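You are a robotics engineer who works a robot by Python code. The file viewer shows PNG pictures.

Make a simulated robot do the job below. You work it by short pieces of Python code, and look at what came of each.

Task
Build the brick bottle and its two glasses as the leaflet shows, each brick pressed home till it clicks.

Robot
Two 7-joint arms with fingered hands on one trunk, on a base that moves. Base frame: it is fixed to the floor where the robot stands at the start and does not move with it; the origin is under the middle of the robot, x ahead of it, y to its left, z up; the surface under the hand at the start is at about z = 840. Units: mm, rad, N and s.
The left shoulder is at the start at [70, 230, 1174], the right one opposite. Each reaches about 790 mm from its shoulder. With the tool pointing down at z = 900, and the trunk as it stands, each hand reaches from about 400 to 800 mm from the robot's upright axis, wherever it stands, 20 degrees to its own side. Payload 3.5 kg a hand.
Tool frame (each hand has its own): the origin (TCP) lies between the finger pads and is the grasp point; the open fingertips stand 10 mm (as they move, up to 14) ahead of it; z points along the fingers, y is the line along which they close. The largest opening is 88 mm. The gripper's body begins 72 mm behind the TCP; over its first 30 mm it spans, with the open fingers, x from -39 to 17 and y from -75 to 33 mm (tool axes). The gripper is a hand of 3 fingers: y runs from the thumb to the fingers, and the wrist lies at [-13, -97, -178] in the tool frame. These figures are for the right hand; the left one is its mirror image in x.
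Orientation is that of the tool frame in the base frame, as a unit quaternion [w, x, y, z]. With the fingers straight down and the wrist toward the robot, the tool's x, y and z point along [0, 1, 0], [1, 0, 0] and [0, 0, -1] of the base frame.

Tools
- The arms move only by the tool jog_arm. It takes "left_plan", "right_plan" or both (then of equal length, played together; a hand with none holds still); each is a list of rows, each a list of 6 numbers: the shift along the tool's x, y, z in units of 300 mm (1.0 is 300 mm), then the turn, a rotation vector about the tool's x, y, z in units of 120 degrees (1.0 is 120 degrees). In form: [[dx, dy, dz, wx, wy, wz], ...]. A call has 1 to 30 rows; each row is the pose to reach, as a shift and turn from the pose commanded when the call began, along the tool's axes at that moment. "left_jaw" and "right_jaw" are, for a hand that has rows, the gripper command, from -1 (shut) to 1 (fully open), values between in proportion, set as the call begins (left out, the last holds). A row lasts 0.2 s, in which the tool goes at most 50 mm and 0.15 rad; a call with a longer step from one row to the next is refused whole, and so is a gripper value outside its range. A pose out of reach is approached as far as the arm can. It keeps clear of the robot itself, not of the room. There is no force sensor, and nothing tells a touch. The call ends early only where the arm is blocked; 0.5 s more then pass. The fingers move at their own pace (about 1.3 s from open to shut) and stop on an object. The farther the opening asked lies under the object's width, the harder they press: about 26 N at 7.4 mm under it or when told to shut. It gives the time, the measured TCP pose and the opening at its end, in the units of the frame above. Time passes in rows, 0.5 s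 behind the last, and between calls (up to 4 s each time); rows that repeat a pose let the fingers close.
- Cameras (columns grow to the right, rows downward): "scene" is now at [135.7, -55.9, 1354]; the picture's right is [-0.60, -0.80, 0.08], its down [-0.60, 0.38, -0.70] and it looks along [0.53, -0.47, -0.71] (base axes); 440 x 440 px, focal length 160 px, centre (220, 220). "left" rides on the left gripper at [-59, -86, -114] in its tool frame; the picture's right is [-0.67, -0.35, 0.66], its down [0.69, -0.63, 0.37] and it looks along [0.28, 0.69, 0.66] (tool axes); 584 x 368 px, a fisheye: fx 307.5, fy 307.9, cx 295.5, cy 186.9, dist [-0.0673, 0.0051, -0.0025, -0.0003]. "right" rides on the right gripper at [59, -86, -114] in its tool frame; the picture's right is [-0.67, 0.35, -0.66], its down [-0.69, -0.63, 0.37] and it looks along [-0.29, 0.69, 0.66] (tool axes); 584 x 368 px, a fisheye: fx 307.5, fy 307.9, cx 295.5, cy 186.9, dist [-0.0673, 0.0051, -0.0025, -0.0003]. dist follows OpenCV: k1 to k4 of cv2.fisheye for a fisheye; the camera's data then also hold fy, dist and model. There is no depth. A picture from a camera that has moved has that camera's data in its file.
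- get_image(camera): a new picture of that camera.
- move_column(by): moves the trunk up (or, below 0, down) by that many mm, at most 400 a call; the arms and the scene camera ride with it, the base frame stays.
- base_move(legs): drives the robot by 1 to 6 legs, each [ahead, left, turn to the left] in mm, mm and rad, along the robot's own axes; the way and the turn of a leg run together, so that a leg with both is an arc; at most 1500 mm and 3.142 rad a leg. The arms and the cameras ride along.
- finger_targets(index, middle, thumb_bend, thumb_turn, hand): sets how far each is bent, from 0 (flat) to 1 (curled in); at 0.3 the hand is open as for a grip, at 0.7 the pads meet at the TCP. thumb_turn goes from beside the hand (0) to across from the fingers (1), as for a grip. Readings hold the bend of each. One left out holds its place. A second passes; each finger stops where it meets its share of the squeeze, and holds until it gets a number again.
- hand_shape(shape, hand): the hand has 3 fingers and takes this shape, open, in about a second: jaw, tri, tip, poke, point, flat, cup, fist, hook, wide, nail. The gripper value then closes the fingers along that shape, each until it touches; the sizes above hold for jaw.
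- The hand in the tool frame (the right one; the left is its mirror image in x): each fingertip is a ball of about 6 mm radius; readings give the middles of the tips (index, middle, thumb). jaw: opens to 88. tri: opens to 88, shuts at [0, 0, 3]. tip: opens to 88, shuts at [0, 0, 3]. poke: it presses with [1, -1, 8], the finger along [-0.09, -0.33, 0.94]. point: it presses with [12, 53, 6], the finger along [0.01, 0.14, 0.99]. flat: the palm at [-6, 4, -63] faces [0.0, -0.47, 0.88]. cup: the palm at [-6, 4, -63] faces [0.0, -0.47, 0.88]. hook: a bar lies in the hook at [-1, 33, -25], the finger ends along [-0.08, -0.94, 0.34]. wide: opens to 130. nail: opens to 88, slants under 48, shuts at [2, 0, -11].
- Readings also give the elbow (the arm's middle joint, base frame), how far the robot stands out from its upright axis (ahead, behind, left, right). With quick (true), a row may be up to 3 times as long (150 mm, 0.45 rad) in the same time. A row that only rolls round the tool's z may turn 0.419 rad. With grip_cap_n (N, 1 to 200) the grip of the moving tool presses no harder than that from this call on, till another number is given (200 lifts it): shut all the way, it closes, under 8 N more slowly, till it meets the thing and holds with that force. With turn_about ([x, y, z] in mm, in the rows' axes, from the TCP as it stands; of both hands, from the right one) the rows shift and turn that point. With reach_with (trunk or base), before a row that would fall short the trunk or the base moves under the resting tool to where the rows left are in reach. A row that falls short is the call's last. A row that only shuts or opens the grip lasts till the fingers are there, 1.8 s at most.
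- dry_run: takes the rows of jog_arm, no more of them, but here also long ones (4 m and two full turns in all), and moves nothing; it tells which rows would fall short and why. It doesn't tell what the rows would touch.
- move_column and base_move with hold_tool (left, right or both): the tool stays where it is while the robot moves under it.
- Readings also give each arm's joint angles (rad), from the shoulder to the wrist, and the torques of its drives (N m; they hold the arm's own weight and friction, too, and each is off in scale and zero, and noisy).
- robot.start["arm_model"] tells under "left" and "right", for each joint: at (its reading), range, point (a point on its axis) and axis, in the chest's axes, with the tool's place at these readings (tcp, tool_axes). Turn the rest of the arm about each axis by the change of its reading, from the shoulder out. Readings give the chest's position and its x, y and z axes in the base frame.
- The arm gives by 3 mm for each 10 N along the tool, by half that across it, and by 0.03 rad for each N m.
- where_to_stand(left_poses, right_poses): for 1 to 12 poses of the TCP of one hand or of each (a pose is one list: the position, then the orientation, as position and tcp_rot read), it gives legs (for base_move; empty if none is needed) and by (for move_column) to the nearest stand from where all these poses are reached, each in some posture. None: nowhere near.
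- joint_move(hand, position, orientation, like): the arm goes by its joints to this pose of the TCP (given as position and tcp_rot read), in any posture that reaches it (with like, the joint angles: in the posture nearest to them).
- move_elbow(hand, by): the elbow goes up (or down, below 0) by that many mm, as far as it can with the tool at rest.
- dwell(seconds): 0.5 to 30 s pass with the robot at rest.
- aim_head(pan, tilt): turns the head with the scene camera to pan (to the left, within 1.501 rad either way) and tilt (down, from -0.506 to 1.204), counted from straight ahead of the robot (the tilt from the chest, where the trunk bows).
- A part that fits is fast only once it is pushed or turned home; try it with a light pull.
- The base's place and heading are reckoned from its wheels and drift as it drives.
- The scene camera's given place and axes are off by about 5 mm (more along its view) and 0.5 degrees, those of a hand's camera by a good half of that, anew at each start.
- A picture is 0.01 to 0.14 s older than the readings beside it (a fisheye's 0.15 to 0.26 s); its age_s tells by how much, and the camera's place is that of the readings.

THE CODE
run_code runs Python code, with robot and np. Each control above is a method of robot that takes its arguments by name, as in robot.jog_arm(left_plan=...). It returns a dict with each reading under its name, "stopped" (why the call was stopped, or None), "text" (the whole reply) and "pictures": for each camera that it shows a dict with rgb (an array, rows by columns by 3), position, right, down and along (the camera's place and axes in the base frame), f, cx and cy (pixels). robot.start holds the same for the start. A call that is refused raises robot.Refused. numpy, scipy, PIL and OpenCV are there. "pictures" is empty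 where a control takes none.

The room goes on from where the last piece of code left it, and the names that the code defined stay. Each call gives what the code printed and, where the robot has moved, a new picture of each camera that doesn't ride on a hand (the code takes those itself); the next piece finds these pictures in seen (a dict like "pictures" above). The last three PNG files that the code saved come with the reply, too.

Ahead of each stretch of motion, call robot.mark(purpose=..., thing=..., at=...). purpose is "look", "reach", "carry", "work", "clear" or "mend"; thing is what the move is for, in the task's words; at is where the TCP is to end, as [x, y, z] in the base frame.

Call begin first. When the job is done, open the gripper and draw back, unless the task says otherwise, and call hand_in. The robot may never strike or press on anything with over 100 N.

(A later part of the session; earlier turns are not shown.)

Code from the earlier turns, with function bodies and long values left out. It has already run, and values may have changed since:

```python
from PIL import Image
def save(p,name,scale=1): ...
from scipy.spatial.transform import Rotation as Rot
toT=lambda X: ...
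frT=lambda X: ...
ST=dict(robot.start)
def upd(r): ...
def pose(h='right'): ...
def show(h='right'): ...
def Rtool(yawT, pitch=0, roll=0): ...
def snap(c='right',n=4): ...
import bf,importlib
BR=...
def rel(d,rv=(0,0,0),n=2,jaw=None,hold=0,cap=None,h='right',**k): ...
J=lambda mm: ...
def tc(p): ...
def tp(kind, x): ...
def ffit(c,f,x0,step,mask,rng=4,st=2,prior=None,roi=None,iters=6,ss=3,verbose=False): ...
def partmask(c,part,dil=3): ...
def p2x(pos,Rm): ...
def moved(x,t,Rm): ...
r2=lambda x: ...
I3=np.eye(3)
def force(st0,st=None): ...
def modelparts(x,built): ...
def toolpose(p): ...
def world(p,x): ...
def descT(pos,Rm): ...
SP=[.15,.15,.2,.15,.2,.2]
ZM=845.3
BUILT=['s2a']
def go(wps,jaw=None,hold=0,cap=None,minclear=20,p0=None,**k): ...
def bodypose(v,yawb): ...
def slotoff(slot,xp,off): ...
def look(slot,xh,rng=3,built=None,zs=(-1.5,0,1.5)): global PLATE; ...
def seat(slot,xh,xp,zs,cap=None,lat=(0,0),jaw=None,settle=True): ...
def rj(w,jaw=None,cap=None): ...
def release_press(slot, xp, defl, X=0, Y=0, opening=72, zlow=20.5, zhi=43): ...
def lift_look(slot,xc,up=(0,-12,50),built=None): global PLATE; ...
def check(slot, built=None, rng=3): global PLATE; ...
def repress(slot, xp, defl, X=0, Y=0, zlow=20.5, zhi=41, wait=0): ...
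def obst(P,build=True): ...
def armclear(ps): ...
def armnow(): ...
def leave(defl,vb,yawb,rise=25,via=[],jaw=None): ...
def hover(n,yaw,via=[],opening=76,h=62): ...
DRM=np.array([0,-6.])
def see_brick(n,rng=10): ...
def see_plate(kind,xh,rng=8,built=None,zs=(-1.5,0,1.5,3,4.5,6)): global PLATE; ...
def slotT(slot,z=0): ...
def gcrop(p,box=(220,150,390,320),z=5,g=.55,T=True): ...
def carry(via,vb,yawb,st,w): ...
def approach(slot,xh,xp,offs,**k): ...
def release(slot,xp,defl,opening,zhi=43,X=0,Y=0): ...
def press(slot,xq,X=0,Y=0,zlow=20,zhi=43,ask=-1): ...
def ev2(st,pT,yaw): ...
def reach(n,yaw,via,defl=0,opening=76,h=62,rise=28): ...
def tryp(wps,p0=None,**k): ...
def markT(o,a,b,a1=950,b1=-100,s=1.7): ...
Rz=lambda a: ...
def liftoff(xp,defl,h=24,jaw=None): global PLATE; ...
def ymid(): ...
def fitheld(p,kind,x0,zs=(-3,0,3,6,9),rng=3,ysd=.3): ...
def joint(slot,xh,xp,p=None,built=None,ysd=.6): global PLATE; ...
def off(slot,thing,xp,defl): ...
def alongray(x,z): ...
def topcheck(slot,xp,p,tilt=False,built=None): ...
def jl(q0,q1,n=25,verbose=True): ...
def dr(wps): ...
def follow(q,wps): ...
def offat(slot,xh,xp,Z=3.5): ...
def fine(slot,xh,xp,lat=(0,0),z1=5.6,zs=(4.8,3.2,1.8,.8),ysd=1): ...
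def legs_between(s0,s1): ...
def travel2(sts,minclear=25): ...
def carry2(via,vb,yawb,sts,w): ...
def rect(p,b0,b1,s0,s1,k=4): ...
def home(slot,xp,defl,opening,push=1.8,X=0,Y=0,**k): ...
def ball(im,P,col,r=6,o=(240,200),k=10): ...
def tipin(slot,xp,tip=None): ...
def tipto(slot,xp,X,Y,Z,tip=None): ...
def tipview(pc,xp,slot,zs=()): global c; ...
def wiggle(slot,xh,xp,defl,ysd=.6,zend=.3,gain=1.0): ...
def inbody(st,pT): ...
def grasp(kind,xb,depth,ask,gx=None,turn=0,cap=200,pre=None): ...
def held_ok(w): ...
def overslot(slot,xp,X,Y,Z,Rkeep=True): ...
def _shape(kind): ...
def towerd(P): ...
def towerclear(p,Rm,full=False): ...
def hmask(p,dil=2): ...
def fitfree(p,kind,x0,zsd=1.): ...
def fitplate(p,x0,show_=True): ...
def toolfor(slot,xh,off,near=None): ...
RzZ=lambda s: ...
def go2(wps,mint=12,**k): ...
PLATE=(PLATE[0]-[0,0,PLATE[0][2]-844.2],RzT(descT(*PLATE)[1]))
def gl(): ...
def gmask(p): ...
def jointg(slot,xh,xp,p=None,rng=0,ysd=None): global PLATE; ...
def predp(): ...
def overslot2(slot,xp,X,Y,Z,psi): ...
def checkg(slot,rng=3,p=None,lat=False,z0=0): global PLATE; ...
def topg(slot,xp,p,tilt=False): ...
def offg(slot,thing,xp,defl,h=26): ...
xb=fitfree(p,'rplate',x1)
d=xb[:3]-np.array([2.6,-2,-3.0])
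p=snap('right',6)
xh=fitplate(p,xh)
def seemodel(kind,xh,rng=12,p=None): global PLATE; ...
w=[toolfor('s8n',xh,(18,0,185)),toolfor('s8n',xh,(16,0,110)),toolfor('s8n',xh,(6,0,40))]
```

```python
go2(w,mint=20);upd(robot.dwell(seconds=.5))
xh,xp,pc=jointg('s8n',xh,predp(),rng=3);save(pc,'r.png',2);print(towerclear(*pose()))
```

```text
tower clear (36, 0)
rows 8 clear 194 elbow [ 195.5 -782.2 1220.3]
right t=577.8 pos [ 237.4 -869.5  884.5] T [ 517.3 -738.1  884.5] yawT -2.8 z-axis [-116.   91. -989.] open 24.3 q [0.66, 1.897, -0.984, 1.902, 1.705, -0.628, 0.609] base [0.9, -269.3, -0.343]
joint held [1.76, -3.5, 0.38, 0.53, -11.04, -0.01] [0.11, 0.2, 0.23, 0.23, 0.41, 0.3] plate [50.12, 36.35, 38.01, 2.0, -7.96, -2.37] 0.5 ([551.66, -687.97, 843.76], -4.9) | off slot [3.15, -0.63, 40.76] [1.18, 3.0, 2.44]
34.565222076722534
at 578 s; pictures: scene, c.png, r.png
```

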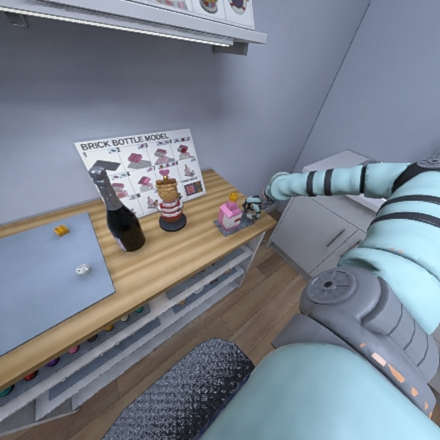

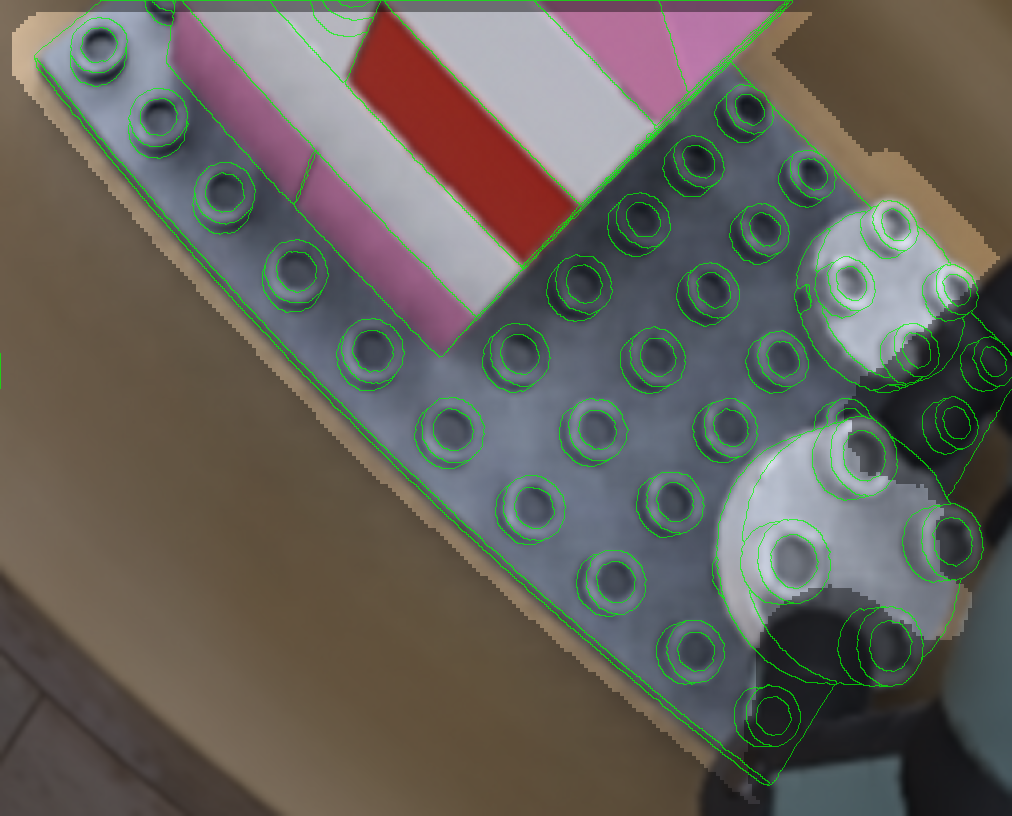

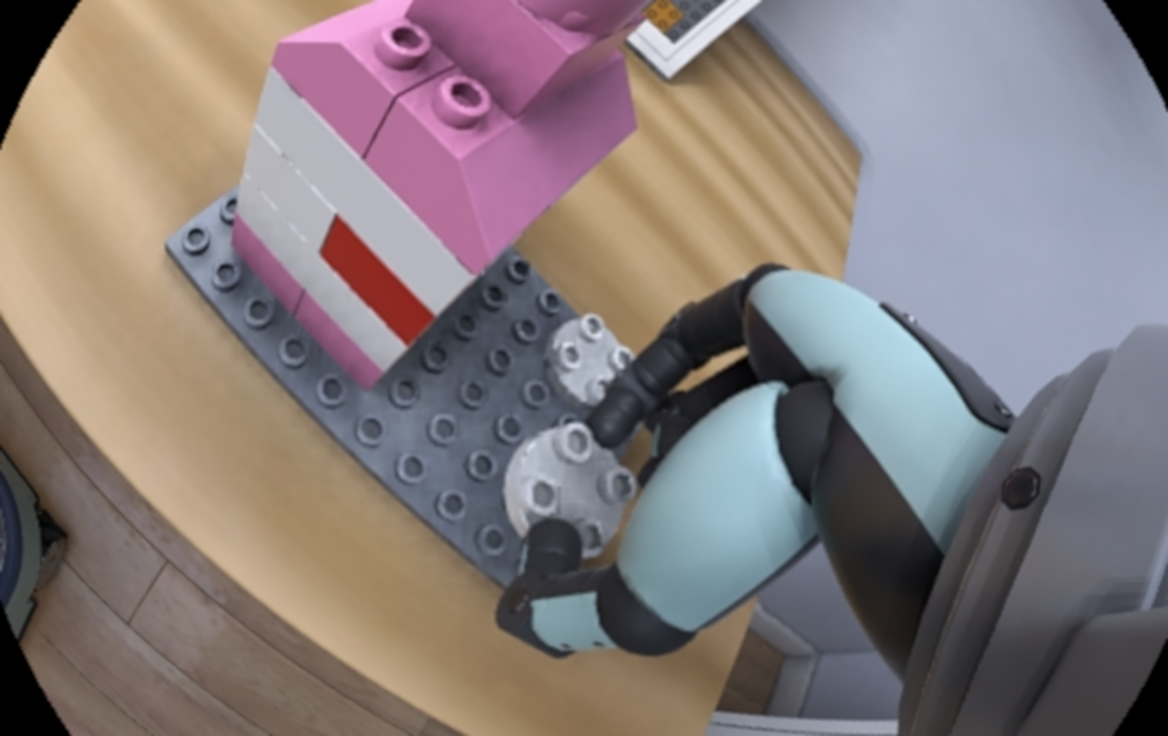

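```python
print(ST['right_fingertips'])
xc=approach('s8n',xh,xp,[(0,0,20),(0,0,9)]);xh,xp,pc=jointg('s8n',xh,xc,rng=2);print(ST['right_fingertips'],towerclear(*pose()))
Image.fromarray(pc['rgb'][180:320,220:360]).resize((980,980),Image.LANCZOS).save('z.png')
```

```text
[[2.1, 15.9, -10.7], [-6.2, -2.6, -47.7], [-0.8, -19.5, -11.3]]
right t=579.9 pos [ 239.5 -867.4  853.8] T [ 518.6 -735.4  853.8] yawT -4.1 z-axis [-179.   74. -981.] open 23.4 q [0.658, 1.799, -0.99, 1.874, 1.574, -0.728, 0.749] base [0.9, -269.3, -0.343]
joint held [2.29, -3.28, 0.16, 2.6, -10.88, 1.29] [0.13, 0.26, 0.33, 0.25, 0.46, 0.47] plate [49.55, 30.08, 3.39, 0.82, -10.93, 0.22] 0.47 ([551.99, -687.65, 844.9], -4.9) | off slot [-0.31, 0.56, 9.68] [-1.88, -0.06, 1.07]
[[2.1, 16.8, -11.5], [-6.2, -2.6, -47.7], [1.5, -18.4, -10.5]] 29.59481960543284
at 580 s; pictures: scene, c.png, z.png
```

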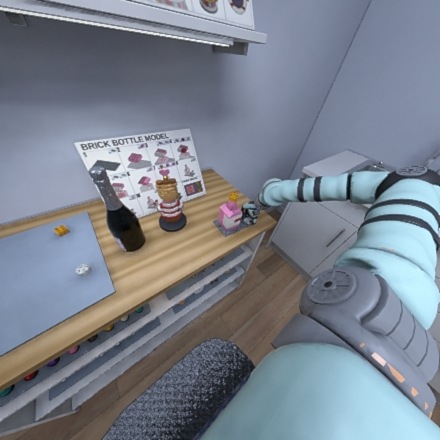

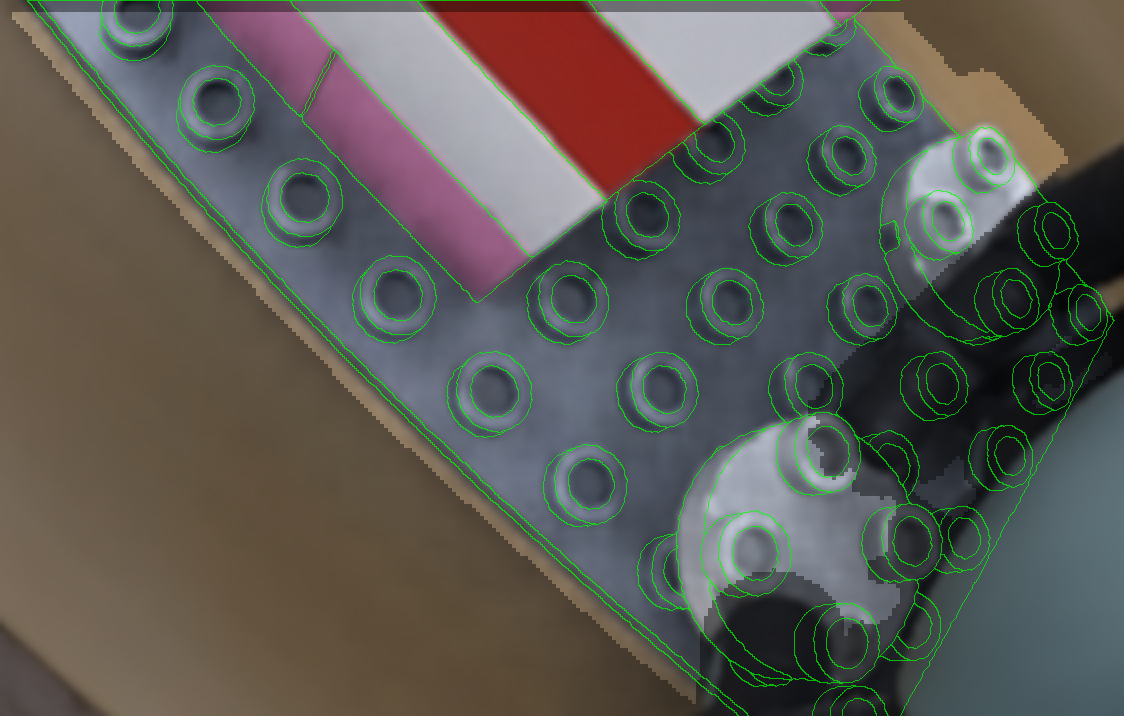

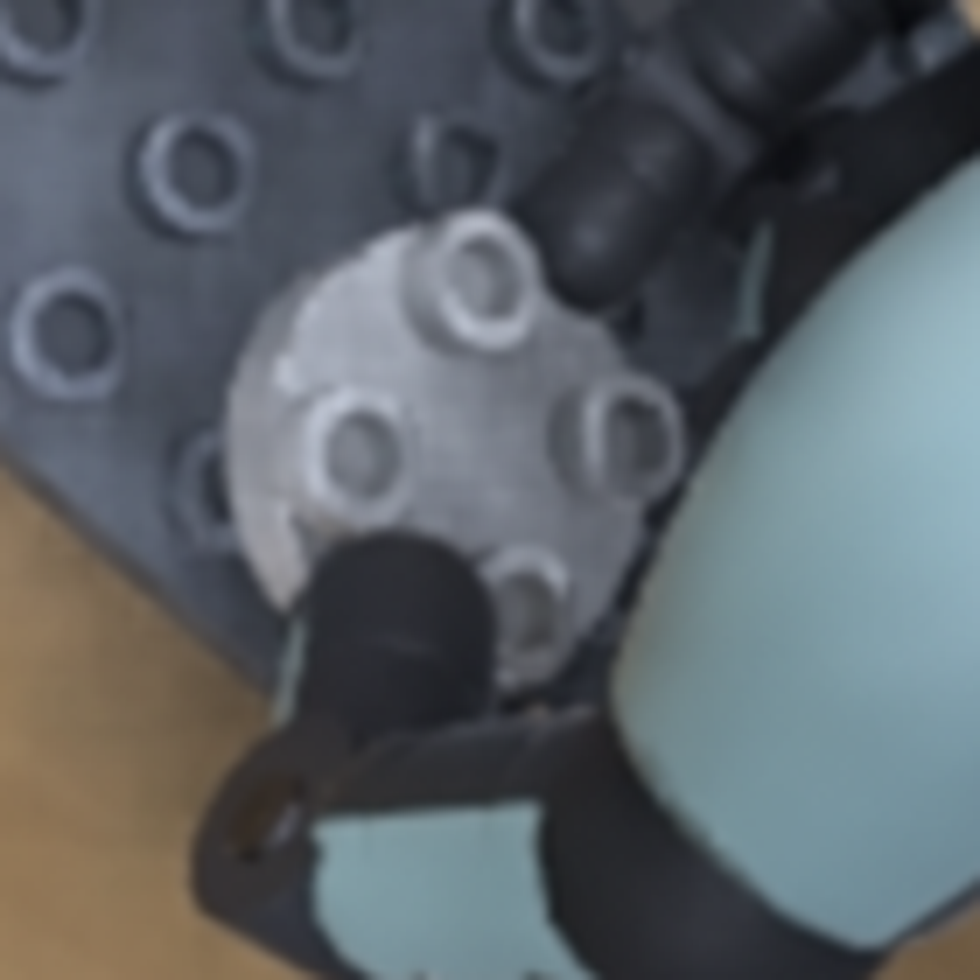

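```python
robot.mark(purpose='work',thing='white round plate of the near glass',at=list(toolfor('s8n',xh,(0,0,2),near=pose()[1])[0]))
xc=seat('s8n',xh,xp,[7.3,5.5]);xh,xp,pc=jointg('s8n',xh,xc);o,o2,da=offat('s8n',xh,xp)
if np.abs(o[:2]).max()<1.6 and abs(da)<4:
    xc=seat('s8n',xh,xp,[4.7,3.3,2.0]);xh,xp,pc=jointg('s8n',xh,xc+[0,0,1,0,0,0]);defl=xp[2]-xc[2];print('deflection',defl);offat('s8n',xh,xp)
Image.fromarray(pc['rgb'][180:320,220:360]).resize((980,980),Image.LANCZOS).save('z.png')
```

```text
right t=581.1 pos [ 239.3 -869.3  848.7] T [ 519.  -737.3  848.7] yawT -2.4 z-axis [-189.   53. -981.] open 23.4 q [0.654, 1.789, -0.991, 1.871, 1.562, -0.726, 0.717] base [0.9, -269.3, -0.343]
F [ 1.6 -0.1 -1.1] [[2.1, 16.8, -11.5], [-6.2, -2.6, -47.7], [1.5, -18.4, -10.5]]
joint held [2.03, -3.32, 0.54, 2.98, -9.46, 0.79] [0.14, 0.25, 0.3, 0.29, 0.49, 0.47] plate [49.36, 31.17, -2.17, 2.54, -11.02, 1.19] 0.5 ([552.1, -688.64, 844.32], -4.8) | off slot [0.78, -0.14, 4.91] [-0.42, -1.53, -0.47]
at Z=3.5 [1.48, 0.67, 3.5]
right t=582.4 pos [ 239.1 -869.1  847.5] T [ 518.8 -737.1  847.5] yawT -2.3 z-axis [-164.   48. -985.] open 23.1 q [0.639, 1.794, -0.993, 1.88, 1.515, -0.681, 0.738] base [0.9, -269.3, -0.343]
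F [-1.6  1.5 -1.1] [[2.2, 16.2, -11.3], [-6.2, -2.6, -47.7], [2.0, -19.5, -12.0]]
joint held [2.78, -4.12, 0.06, 3.09, -9.56, 1.06] [0.09, 0.17, 0.2, 0.27, 0.42, 0.42] plate [48.96, 30.23, -3.21, 2.83, -9.66, 0.92] 0.49 ([551.74, -688.4, 844.46], -5.1) | off slot [-0.18, -0.02, 3.28] [-0.27, -0.1, 0.14]
deflection 0.5790416076738802
at Z=3.5 [-0.29, -0.15, 3.5]
at 582 s; pictures: scene, c.png, z.png
```

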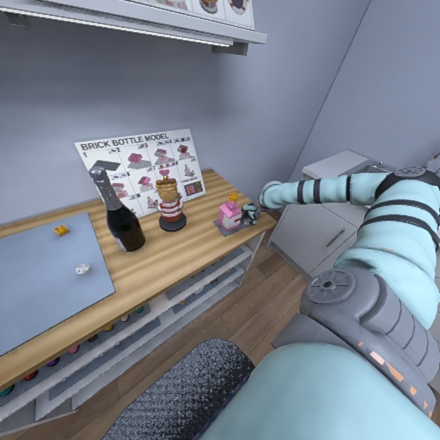

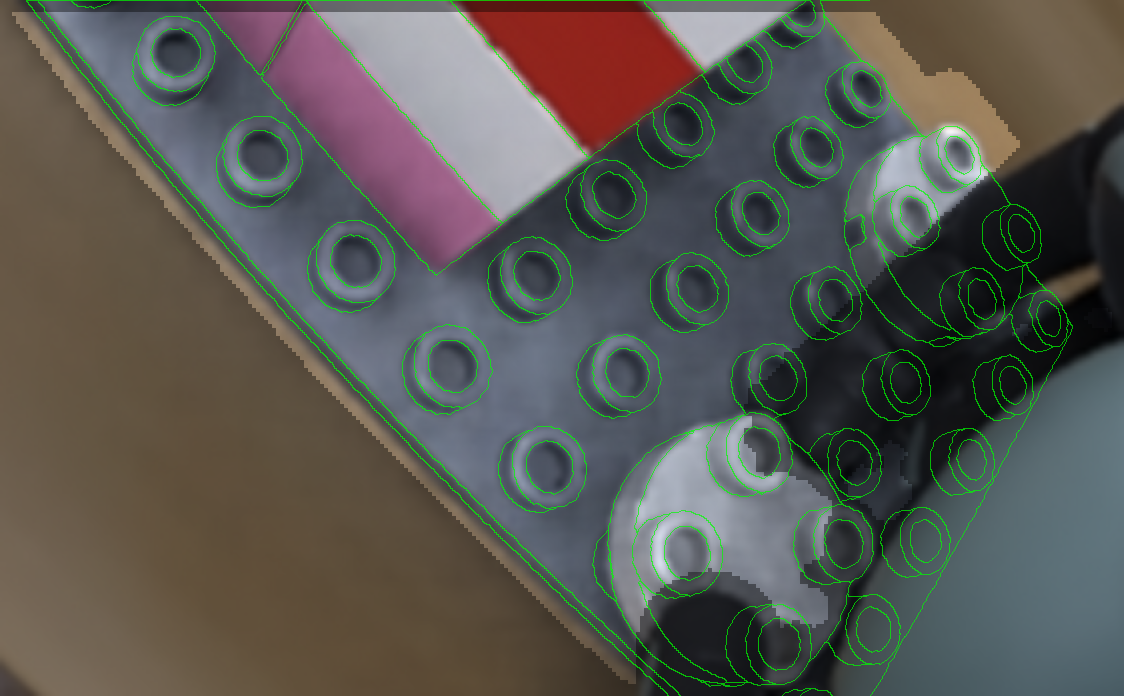

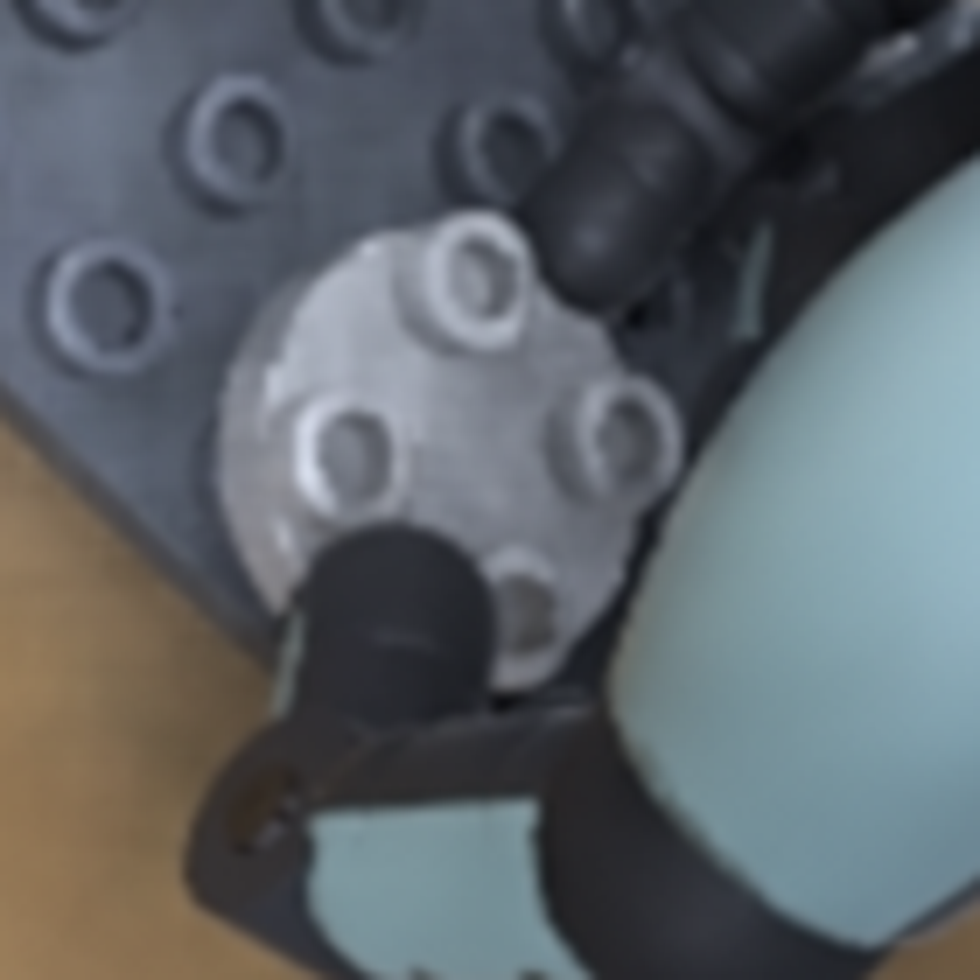

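```python
_,pp,Rp=tp('base',xp);up=Rp[:,2]
rj([(-up*1.0,I3)]);xq=moved(xp,-up*1.0,I3)
t,Rm_=overslot2('s8n',xq,0,0,31,3)
hR=Rot.from_rotvec(Rot.from_matrix(Rm_).as_rotvec()*.5).as_matrix()
w=[(up*.9,I3),(up*1.1,I3),(up*2,I3),(up*10,I3),(t*.75,hR),(t,Rm_)]
rj(w,jaw=J(37));xq=moved(xq,t,Rm_);upd(robot.dwell(seconds=.5));show();print(towerclear(*pose()))
xp,pc=checkg('s8n',z0=3)
```

```text
right t=585.6 pos [ 237.4 -863.9  874.6] T [ 515.4 -732.8  874.6] yawT -2.0 z-axis [   -3.     1. -1000.] open 39.2 q [0.564, 1.934, -0.993, 2.0, 1.206, -0.408, 0.939] base [0.9, -269.3, -0.343]
25.9182871480676
plate pred [45.41, 34.24, 29.68, 3.15, -0.05, -0.12] fit [47.48, 40.18, 29.76, 0.98, 0.11, -0.1] 0.63 world ([557.75, -686.54, 844.37], -2.9)
s8n height 3.25 tilt about X 0.61 about Y 1.07 [0.04, 0.18, 0.15]
at 586 s; pictures: scene, c.png, r.png
```

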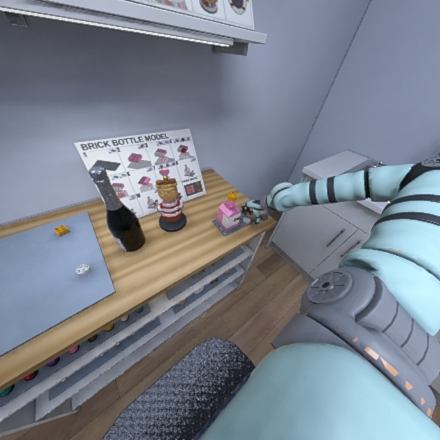

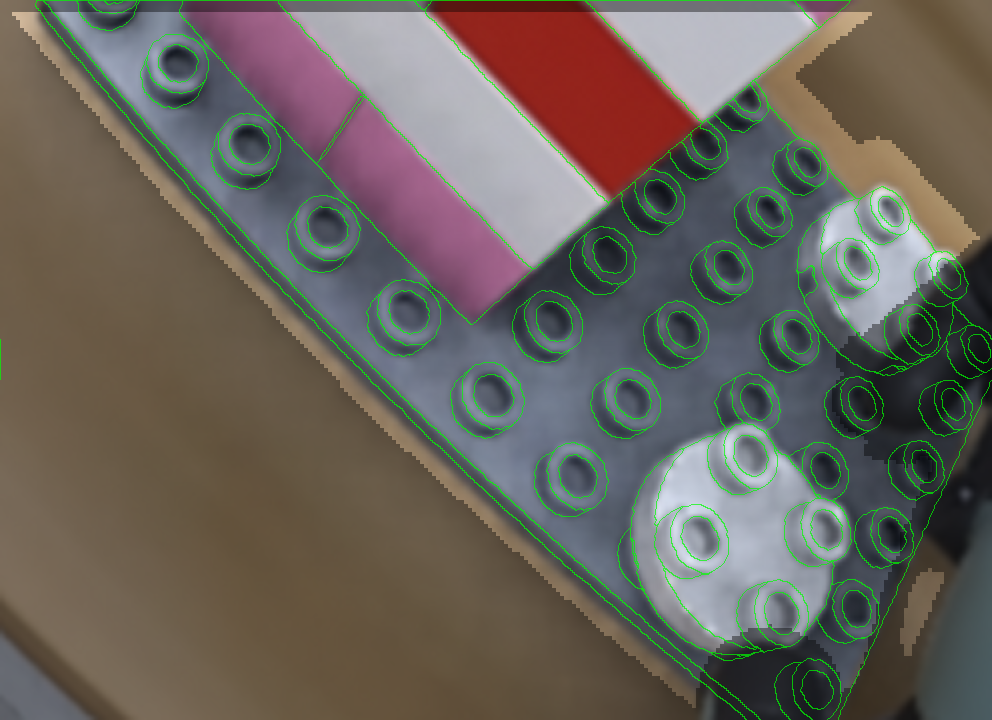

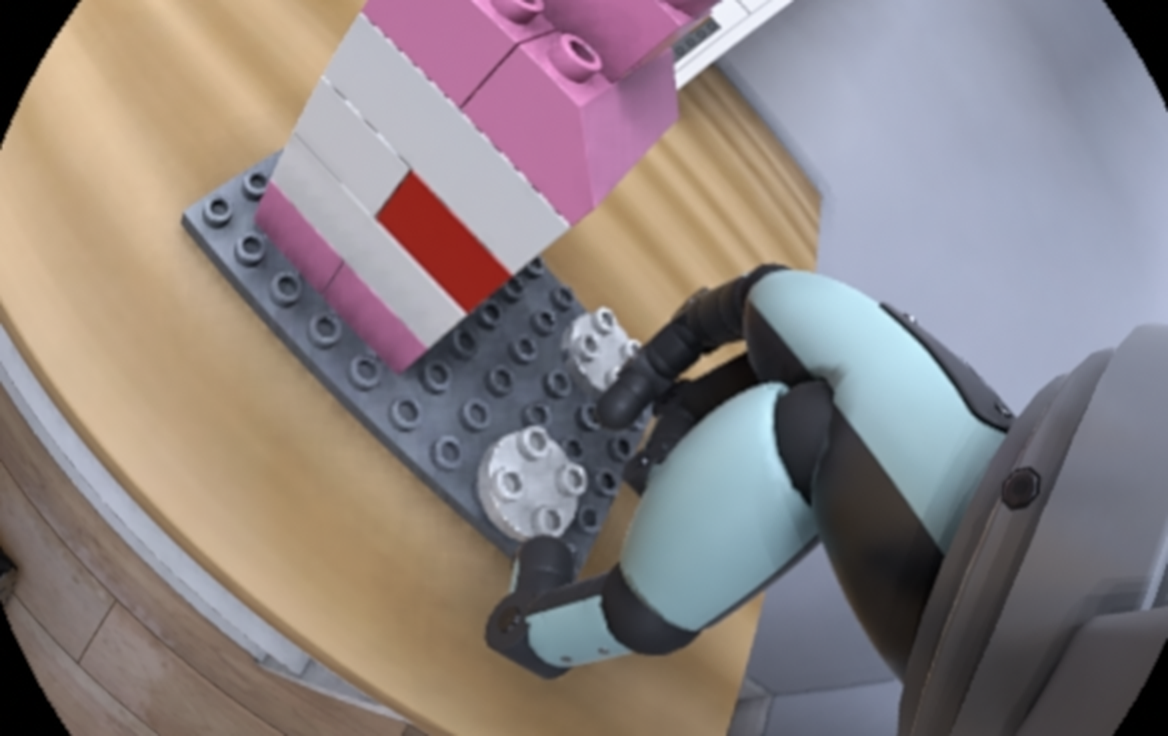

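```python
robot.mark(purpose='work',thing='white round plate of the near glass',at=list(PLATE[0]+PLATE[1]@np.array([48,-32,10.])))
upd(robot.hand_shape(shape='jaw',hand='right'));print(ST['right_fingertips'],ST['right_bend'])
if np.array(ST['right_fingertips'])[1,1]<44: upd(robot.dwell(seconds=.5));print(ST['right_fingertips'],ST['right_bend'])
t,Rm_=overslot('s8n',xp,0,0,30.5)
rj([(t*.6,Rm_),(t,Rm_)]+[(t,Rm_)]*3,jaw=-1,cap=200);xq=moved(xp,t,Rm_);print(ST['right_opening'],ST['right_fingertips'],ST['right_bend'])
```

```text
[[4.4, 49.4, 1.7], [-8.8, 45.6, 4.3], [0.7, -49.3, 1.9]] [0.31, 0.34, 0.34, 0.98]
44.9 [[4.4, 30.0, 4.2], [-9.1, 29.9, 4.4], [-0.8, -26.2, 2.8]] [0.48, 0.48, 0.51, 1.0]
at 588 s; pictures: scene
```

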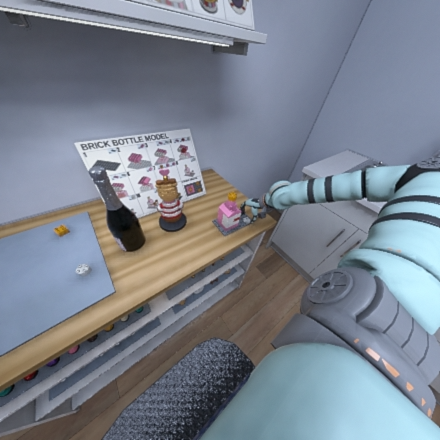

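```python
upd(robot.dwell(seconds=.5));F=np.array(ST['right_fingertips']);print(ST['right_opening'],F,ST['right_bend'])
if ST['right_opening']<8:
    w=[overslot('s8n',xq,0,0,z) for z in [25.5,19.5,13,8.3]]
    st0=dict(ST);rj(w);upd(robot.dwell(seconds=.5));show();print('F',force(st0));xc=moved(xq,*w[-1])
    xp,pc=checkg('s8n');defl=xp[2]-xc[2];topg('s8n',xp,pc);print('deflection',defl,ST['right_fingertips'],towerclear(*pose()))
```

```text
0.3 [[ 5.6  3.2  3.1]
 [-8.8  2.5  3.5]
 [-0.3 -6.9  2.2]] [0.7, 0.71, 0.7, 1.0]
right t=591.8 pos [ 246.4 -867.2  861.4] T [ 525.  -732.9  861.4] yawT -1.8 z-axis [    3.    -8. -1000.] open 0.3 q [0.56, 1.868, -0.983, 1.953, 1.169, -0.433, 0.951] base [0.9, -269.3, -0.343]
F [ -4.9   2.1 -14.6]
plate pred [46.91, 30.28, 17.83, 1.01, 0.56, 0.44] fit [46.82, 30.52, 18.52, 1.16, 0.41, 0.39] 0.56 world ([557.98, -686.64, 843.69], -3.1)
s8n height -0.46 tilt about X 0.61 about Y -0.86 [0.33, 0.67, 0.55]
s8n top height [-0.83] [0.15]
deflection 10.316089706050516 [[5.9, -2.0, 2.1], [-9.9, -2.6, 2.3], [-1.3, -0.3, 1.3]] 27.128398548205062
at 592 s; pictures: scene, c.png, r.png
```

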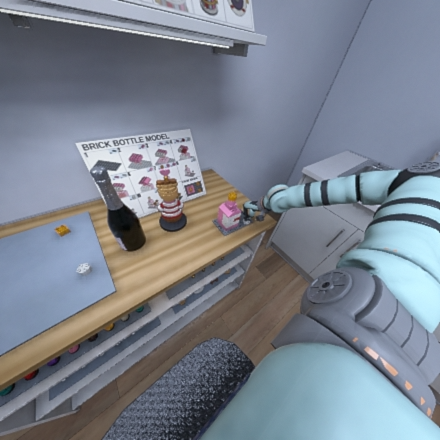

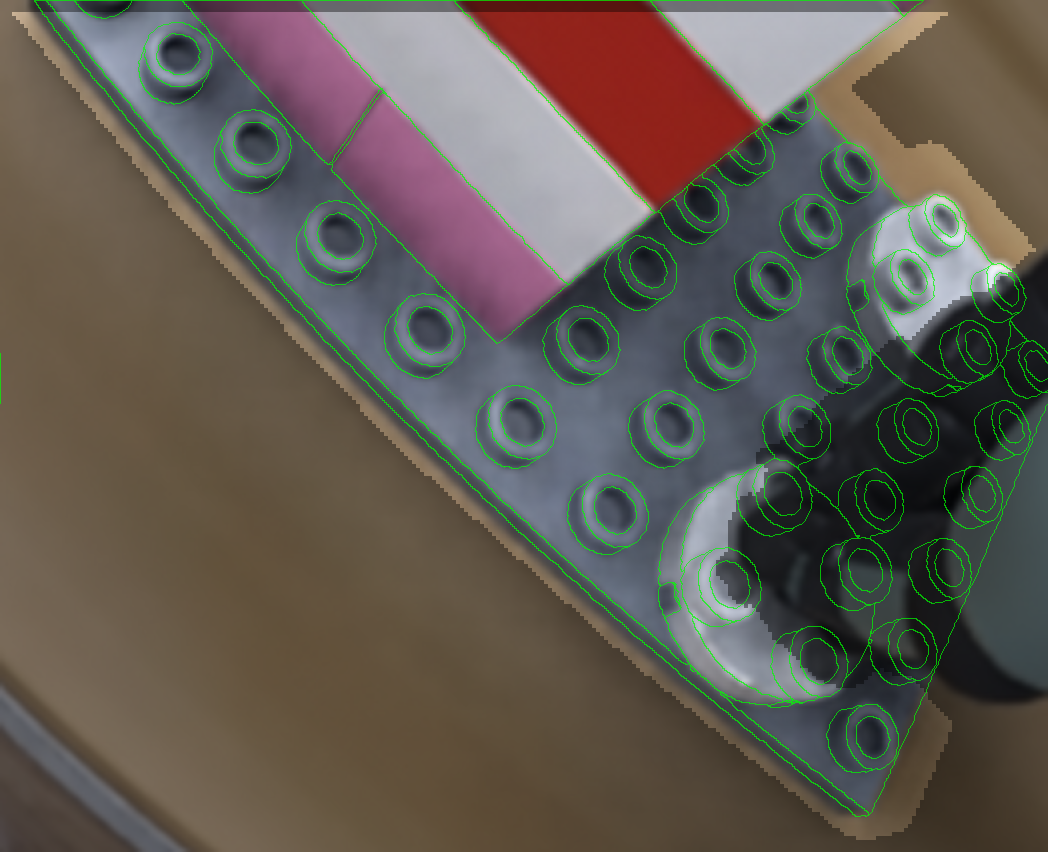

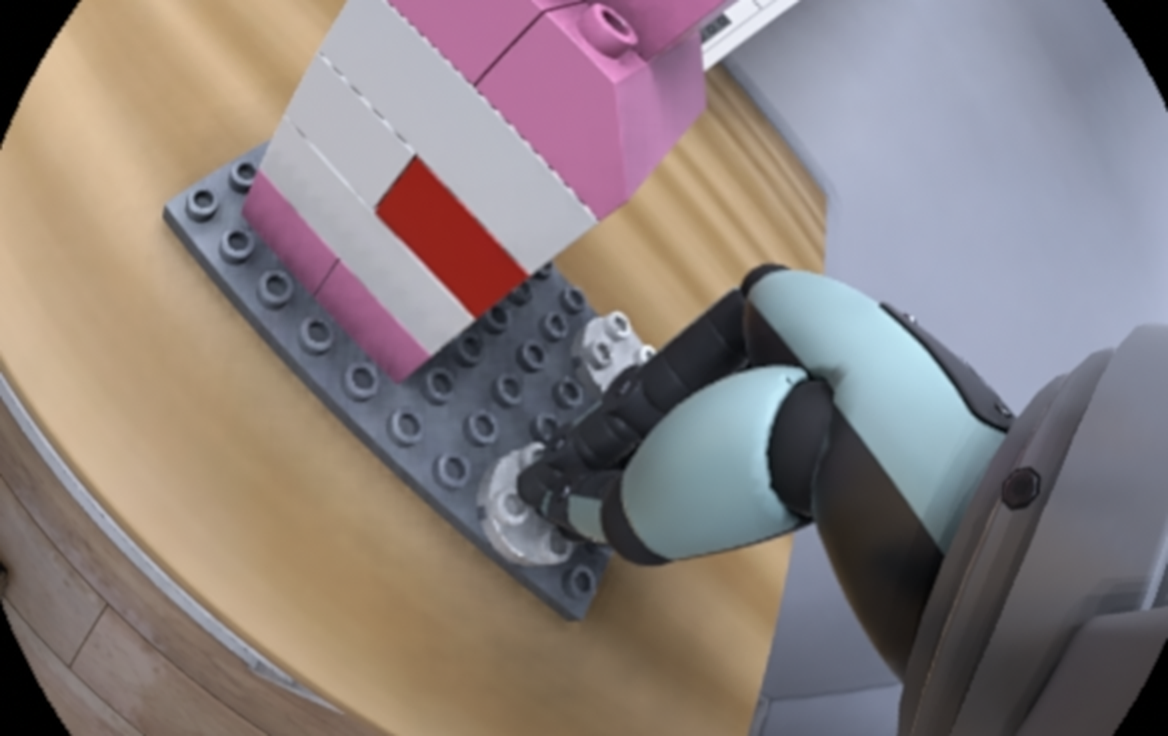

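```python
xp,pc=offg('s8n','white round plate of the near glass',xp,defl)
for st in[(92,-253,0),(100,-150,0),(100,-100,0),(100,-20,0),(110,60,0)]:
    print(st,np.round(inbody(st,[640,-150,850])),[ev2(st,[642,-153,860],y) for y in(-10,)])
for turn in(0,5,10,15,20):
    xh_=[.8,-1.6,13.5,turn,0,0]
    print(turn,[towerclear(*toolfor('s9f',xh_,(0,0,z)),True) for z in(0,25,45)],[towerclear(*toolfor('s9n',xh_,(0,0,z)),True) for z in(0,25,45)])
```

```text
plate pred [48.38, 31.59, 45.93, 1.2, -0.09, -0.11] fit [48.4, 31.83, 45.6, 1.1, -0.08, -0.08] 0.51 world ([558.23, -686.63, 844.02], -3.0)
s8n height -0.05 tilt about X 0.45 about Y -0.41 [0.06, 0.19, 0.17]
s8n top height [-0.23] [0.05]
plate moved [0.23, -0.07, 0.33] [[4.8, 0.7, 3.2], [-10.3, 1.3, 3.2], [-0.4, 1.9, 0.8]] [0.71, 0.72, 0.7, 1.0]
(92, -253, 0) [548. 103. 850.] [(np.float64(0.55), 110, [1.7, 0.2, -1.6, 1.2, 1.4, -1.5, 2.2])]
(100, -150, 0) [540.   0. 850.] [(np.float64(0.85), 104, [1.3, 0.5, -1.3, 1.6, 1.2, -1.8, 2.2])]
(100, -100, 0) [540. -50. 850.] [(np.float64(0.83), 107, [1.0, 0.5, -0.9, 1.7, 1.0, -2.0, 1.9])]
(100, -20, 0) [ 540. -130.  850.] [(np.float64(0.71), 116, [0.7, 0.3, -0.4, 1.8, 0.8, -2.1, 1.5])]
(110, 60, 0) [ 530. -210.  850.] [(np.float64(0.61), 125, [0.5, 0.2, -0.1, 1.9, 0.7, -2.0, 1.1])]
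0 [(16, 17), (16, 17), (24, 17)] [(29, 5), (32, 5), (34, 3)]
5 [(23, 17), (24, 17), (30, 17)] [(26, 5), (29, 5), (31, 3)]
10 [(29, 17), (31, 17), (37, 17)] [(23, 5), (27, 5), (28, 3)]
15 [(33, 5), (35, 5), (38, 0)] [(20, 5), (24, 5), (25, 3)]
20 [(30, 5), (33, 5), (36, 0)] [(18, 5), (21, 3), (22, 3)]
at 594 s; pictures: scene, c.png, r.png
```

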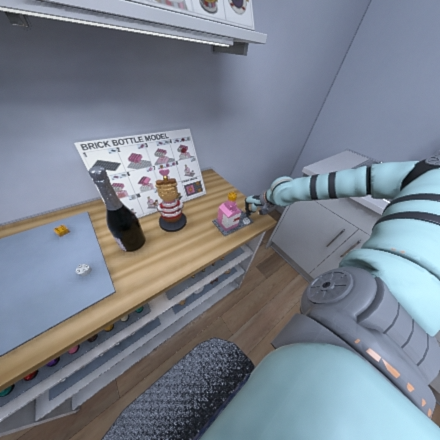

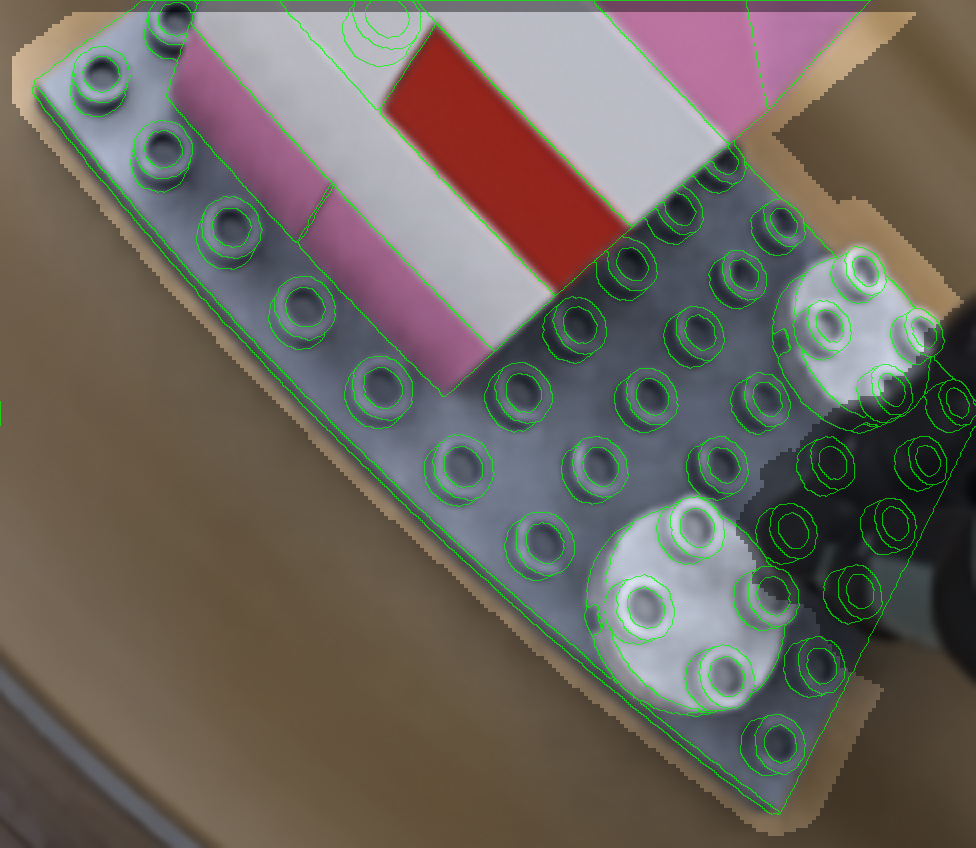

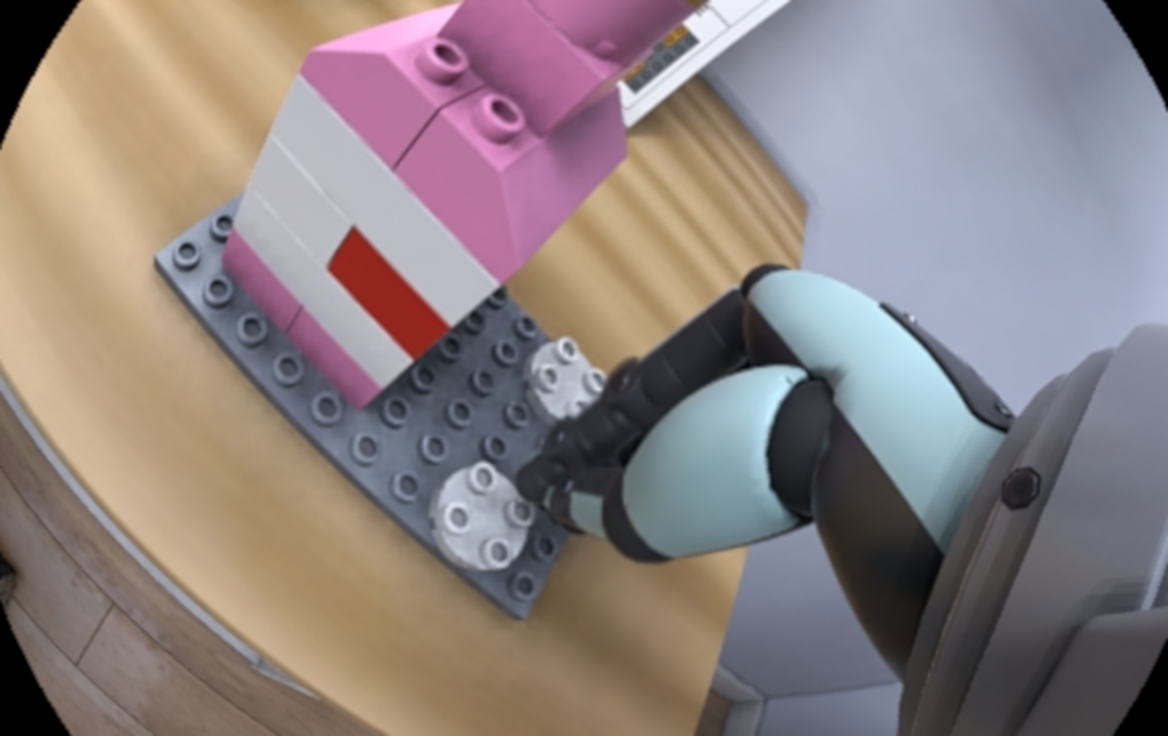

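```python
BUILT.append('s8n');DRM[:]=[2,-3]
via=[(frT([524,-740,965]),Rtool(-2)),(frT([526,-728,1038]),Rtool(-4)),(frT([536,-610,1042]),Rtool(-8)),bodypose([442,-210,1005],-12),(frT([545,-290,965]),Rtool(-15)),(frT([580,-190,935]),Rtool(-15))]
w=via+[(frT([BR['Wr1'][1]+DRM[0],BR['Wr1'][2]+DRM[1],ZM+62]),Rtool(-15))]
tryp(w)
robot.mark(purpose='reach',thing='white round brick of the far glass',at=list(frT([642,-153,859])))
go2(w,jaw=J(76),mint=20);upd(robot.dwell(seconds=.5));print('arm clear',armnow(),ST['right_fingertips'])
xb,p=see_brick('Wr1')
```

```text
21 clear 30 every row is in reach
tower clear (29, 0)
rows 21 clear 30 elbow [ 457.9 -417.5 1087.3]
right t=599.0 pos [ 554.  -361.4  906.6] T [ 643.5 -152.9  906.6] yawT -14.8 z-axis [    4.     0. -1000.] open 74.9 q [1.543, 0.136, -1.194, 1.241, 1.33, -1.993, 2.267] base [0.9, -269.3, -0.343]
arm clear 111 [[5.1, 44.3, 3.2], [-9.1, 44.2, 2.9], [0.1, -43.4, 4.0]]
Wr1 pred [-0.79, -2.7, 60.88, 10.44, 0.3, -0.06] fit [-1.91, -0.87, 60.92, 11.17, 0.3, -0.06] [0.09, 0.13, 0.23, 0.12] 0.62
drift [ 3.5 -4.6]
at 600 s; pictures: scene, r.png, c.png
```

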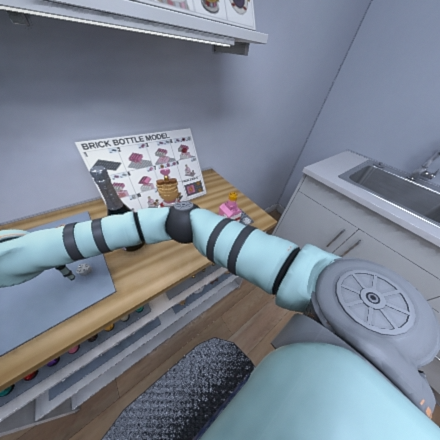

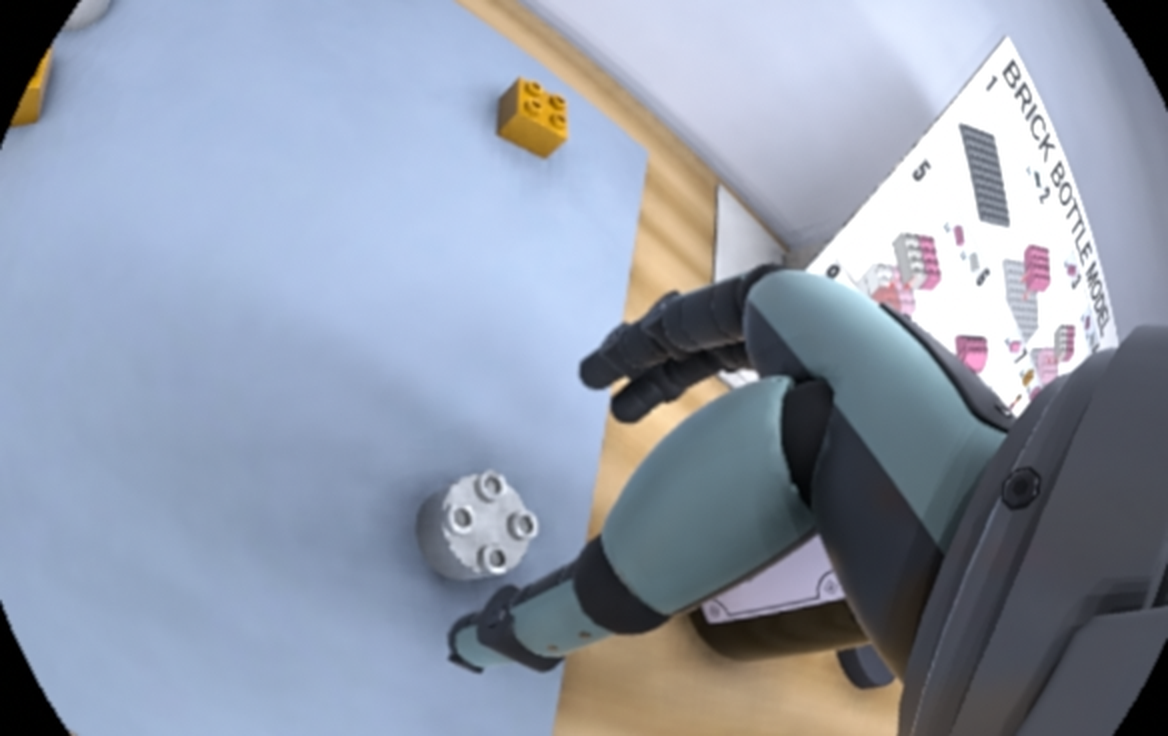

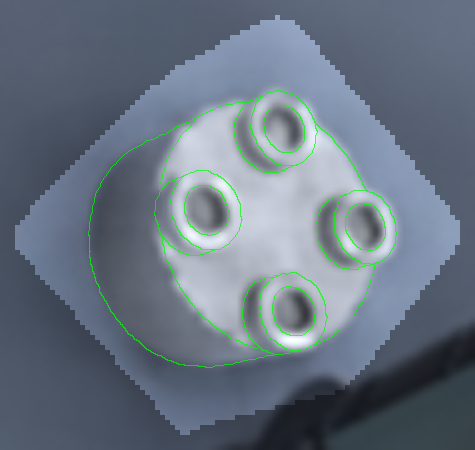

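```python
xh=grasp('round',xb,13.5,0,gx=.8,turn=11,cap=8,pre=46)
held_ok(31.6)
robot.mark(purpose='carry',thing='white round brick of the far glass',at=list(PLATE[0]+PLATE[1]@np.array([48,32,22.])))
rel([0,0,-30],n=3);held_ok(31.6);show();print(ST['right_fingertips'])
p=snap('right',6);xh,vh=fitheld(p,'round',xh);Image.fromarray(bf.overlay(vh,6)).save('c.png');save(p,'r.png',2)
```

```text
right t=602.3 pos [ 553.  -365.2  859.4] T [ 643.9 -156.8  859.4] yawT -14.8 z-axis [    4.     0. -1000.] open 25.4 q [1.471, 0.11, -1.248, 1.194, 1.218, -1.883, 2.232] base [0.9, -269.3, -0.343]
z before 859.1 [[5.1, 18.8, 4.0], [-8.7, 19.7, 2.6], [0.4, -20.9, 3.0]] [0.59, 0.58, 0.57, 1.0]
right t=603.5 pos [ 552.4 -364.8  888.9] T [ 643.2 -156.6  888.9] yawT -15.3 z-axis [   -2.    -5. -1000.] open 25.3 q [1.51, 0.126, -1.203, 1.225, 1.292, -1.974, 2.257] base [0.9, -269.3, -0.343]
[[5.5, 17.2, 2.8], [-8.8, 17.7, 3.3], [0.4, -20.9, 3.0]]
held [0.41, -3.71, 11.55, 10.68, -1.46, 0.38] [0.25, 0.26, 0.48, 0.49, 0.54, 0.41] 0.62 ymid -3.8
at 603 s; pictures: scene, c.png, r.png
```

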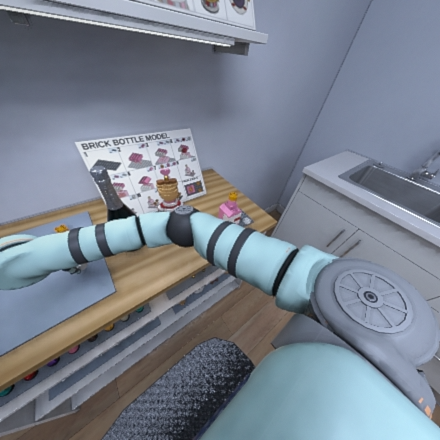

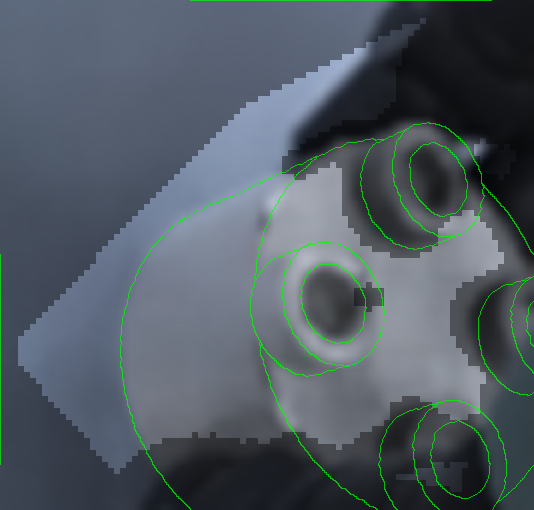

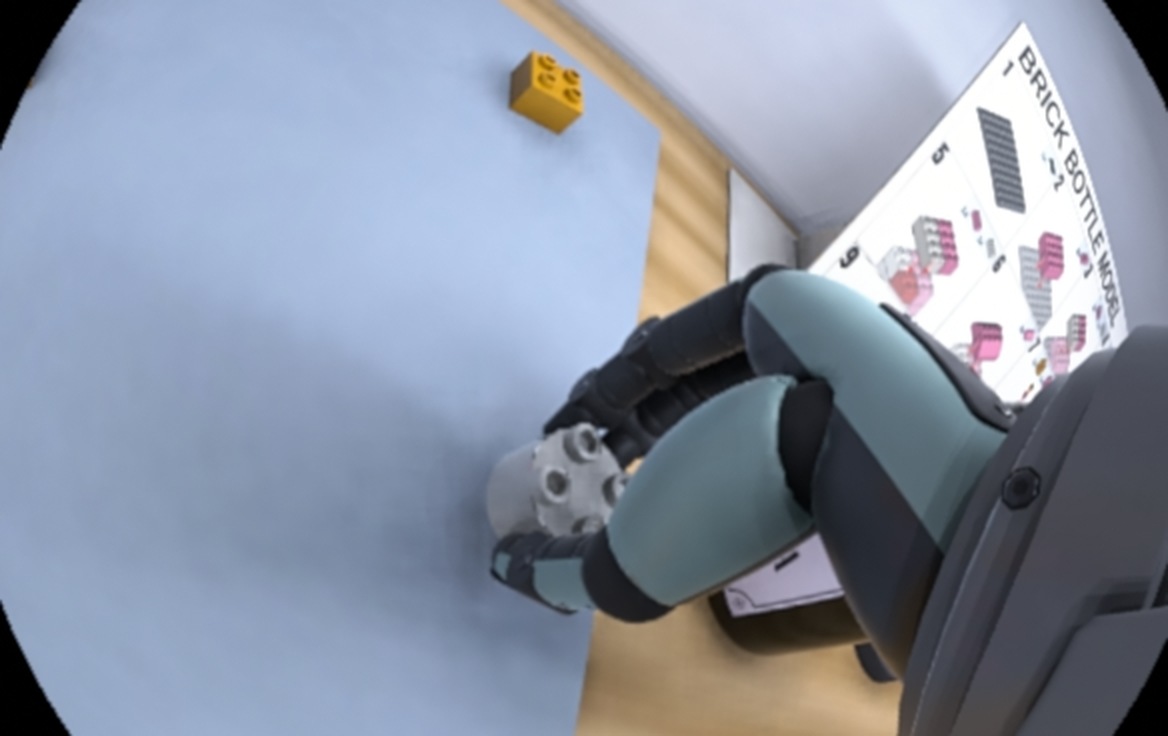

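```python
BR.pop('Wr1',None)
w=[(frT([580,-190,935]),Rtool(-15)),(frT([545,-290,965]),Rtool(-14)),bodypose([442,-210,1008],-10),(frT([545,-610,1048]),Rtool(-2)),(frT([572,-730,1040]),Rtool(6)),toolfor('s9f',xh,(16,0,120)),toolfor('s9f',xh,(5,0,36))]
go2(w,mint=20);upd(robot.dwell(seconds=.5));held_ok(31.6)
xh,xp,pc=jointg('s9f',xh,predp(),rng=4,ysd=1);save(pc,'r.png',2);print(towerclear(*pose()))
```

```text
tower clear (32, 17)
rows 21 clear 30 elbow [ 215.9 -781.6 1059.2]
right t=608.9 pos [ 306.6 -896.6  894.7] T [ 591.6 -740.2  894.7] yawT 8.0 z-axis [  -28.     0. -1000.] open 26.1 q [0.272, 1.316, -0.035, 1.648, 1.639, -1.229, 0.361] base [0.9, -269.3, -0.343]
joint held [-0.83, -2.58, 13.2, 8.8, 1.1, -0.39] [0.12, 0.25, 0.33, 0.37, 0.26, 0.27] plate [58.01, -25.44, 52.79, 11.18, -1.66, 0.39] 0.42 ([558.49, -687.59, 842.97], -3.2) | off slot [4.81, 2.9, 32.91] [2.35, -2.55, -1.31]
30.598643147886385
at 609 s; pictures: scene, c.png, r.png
```

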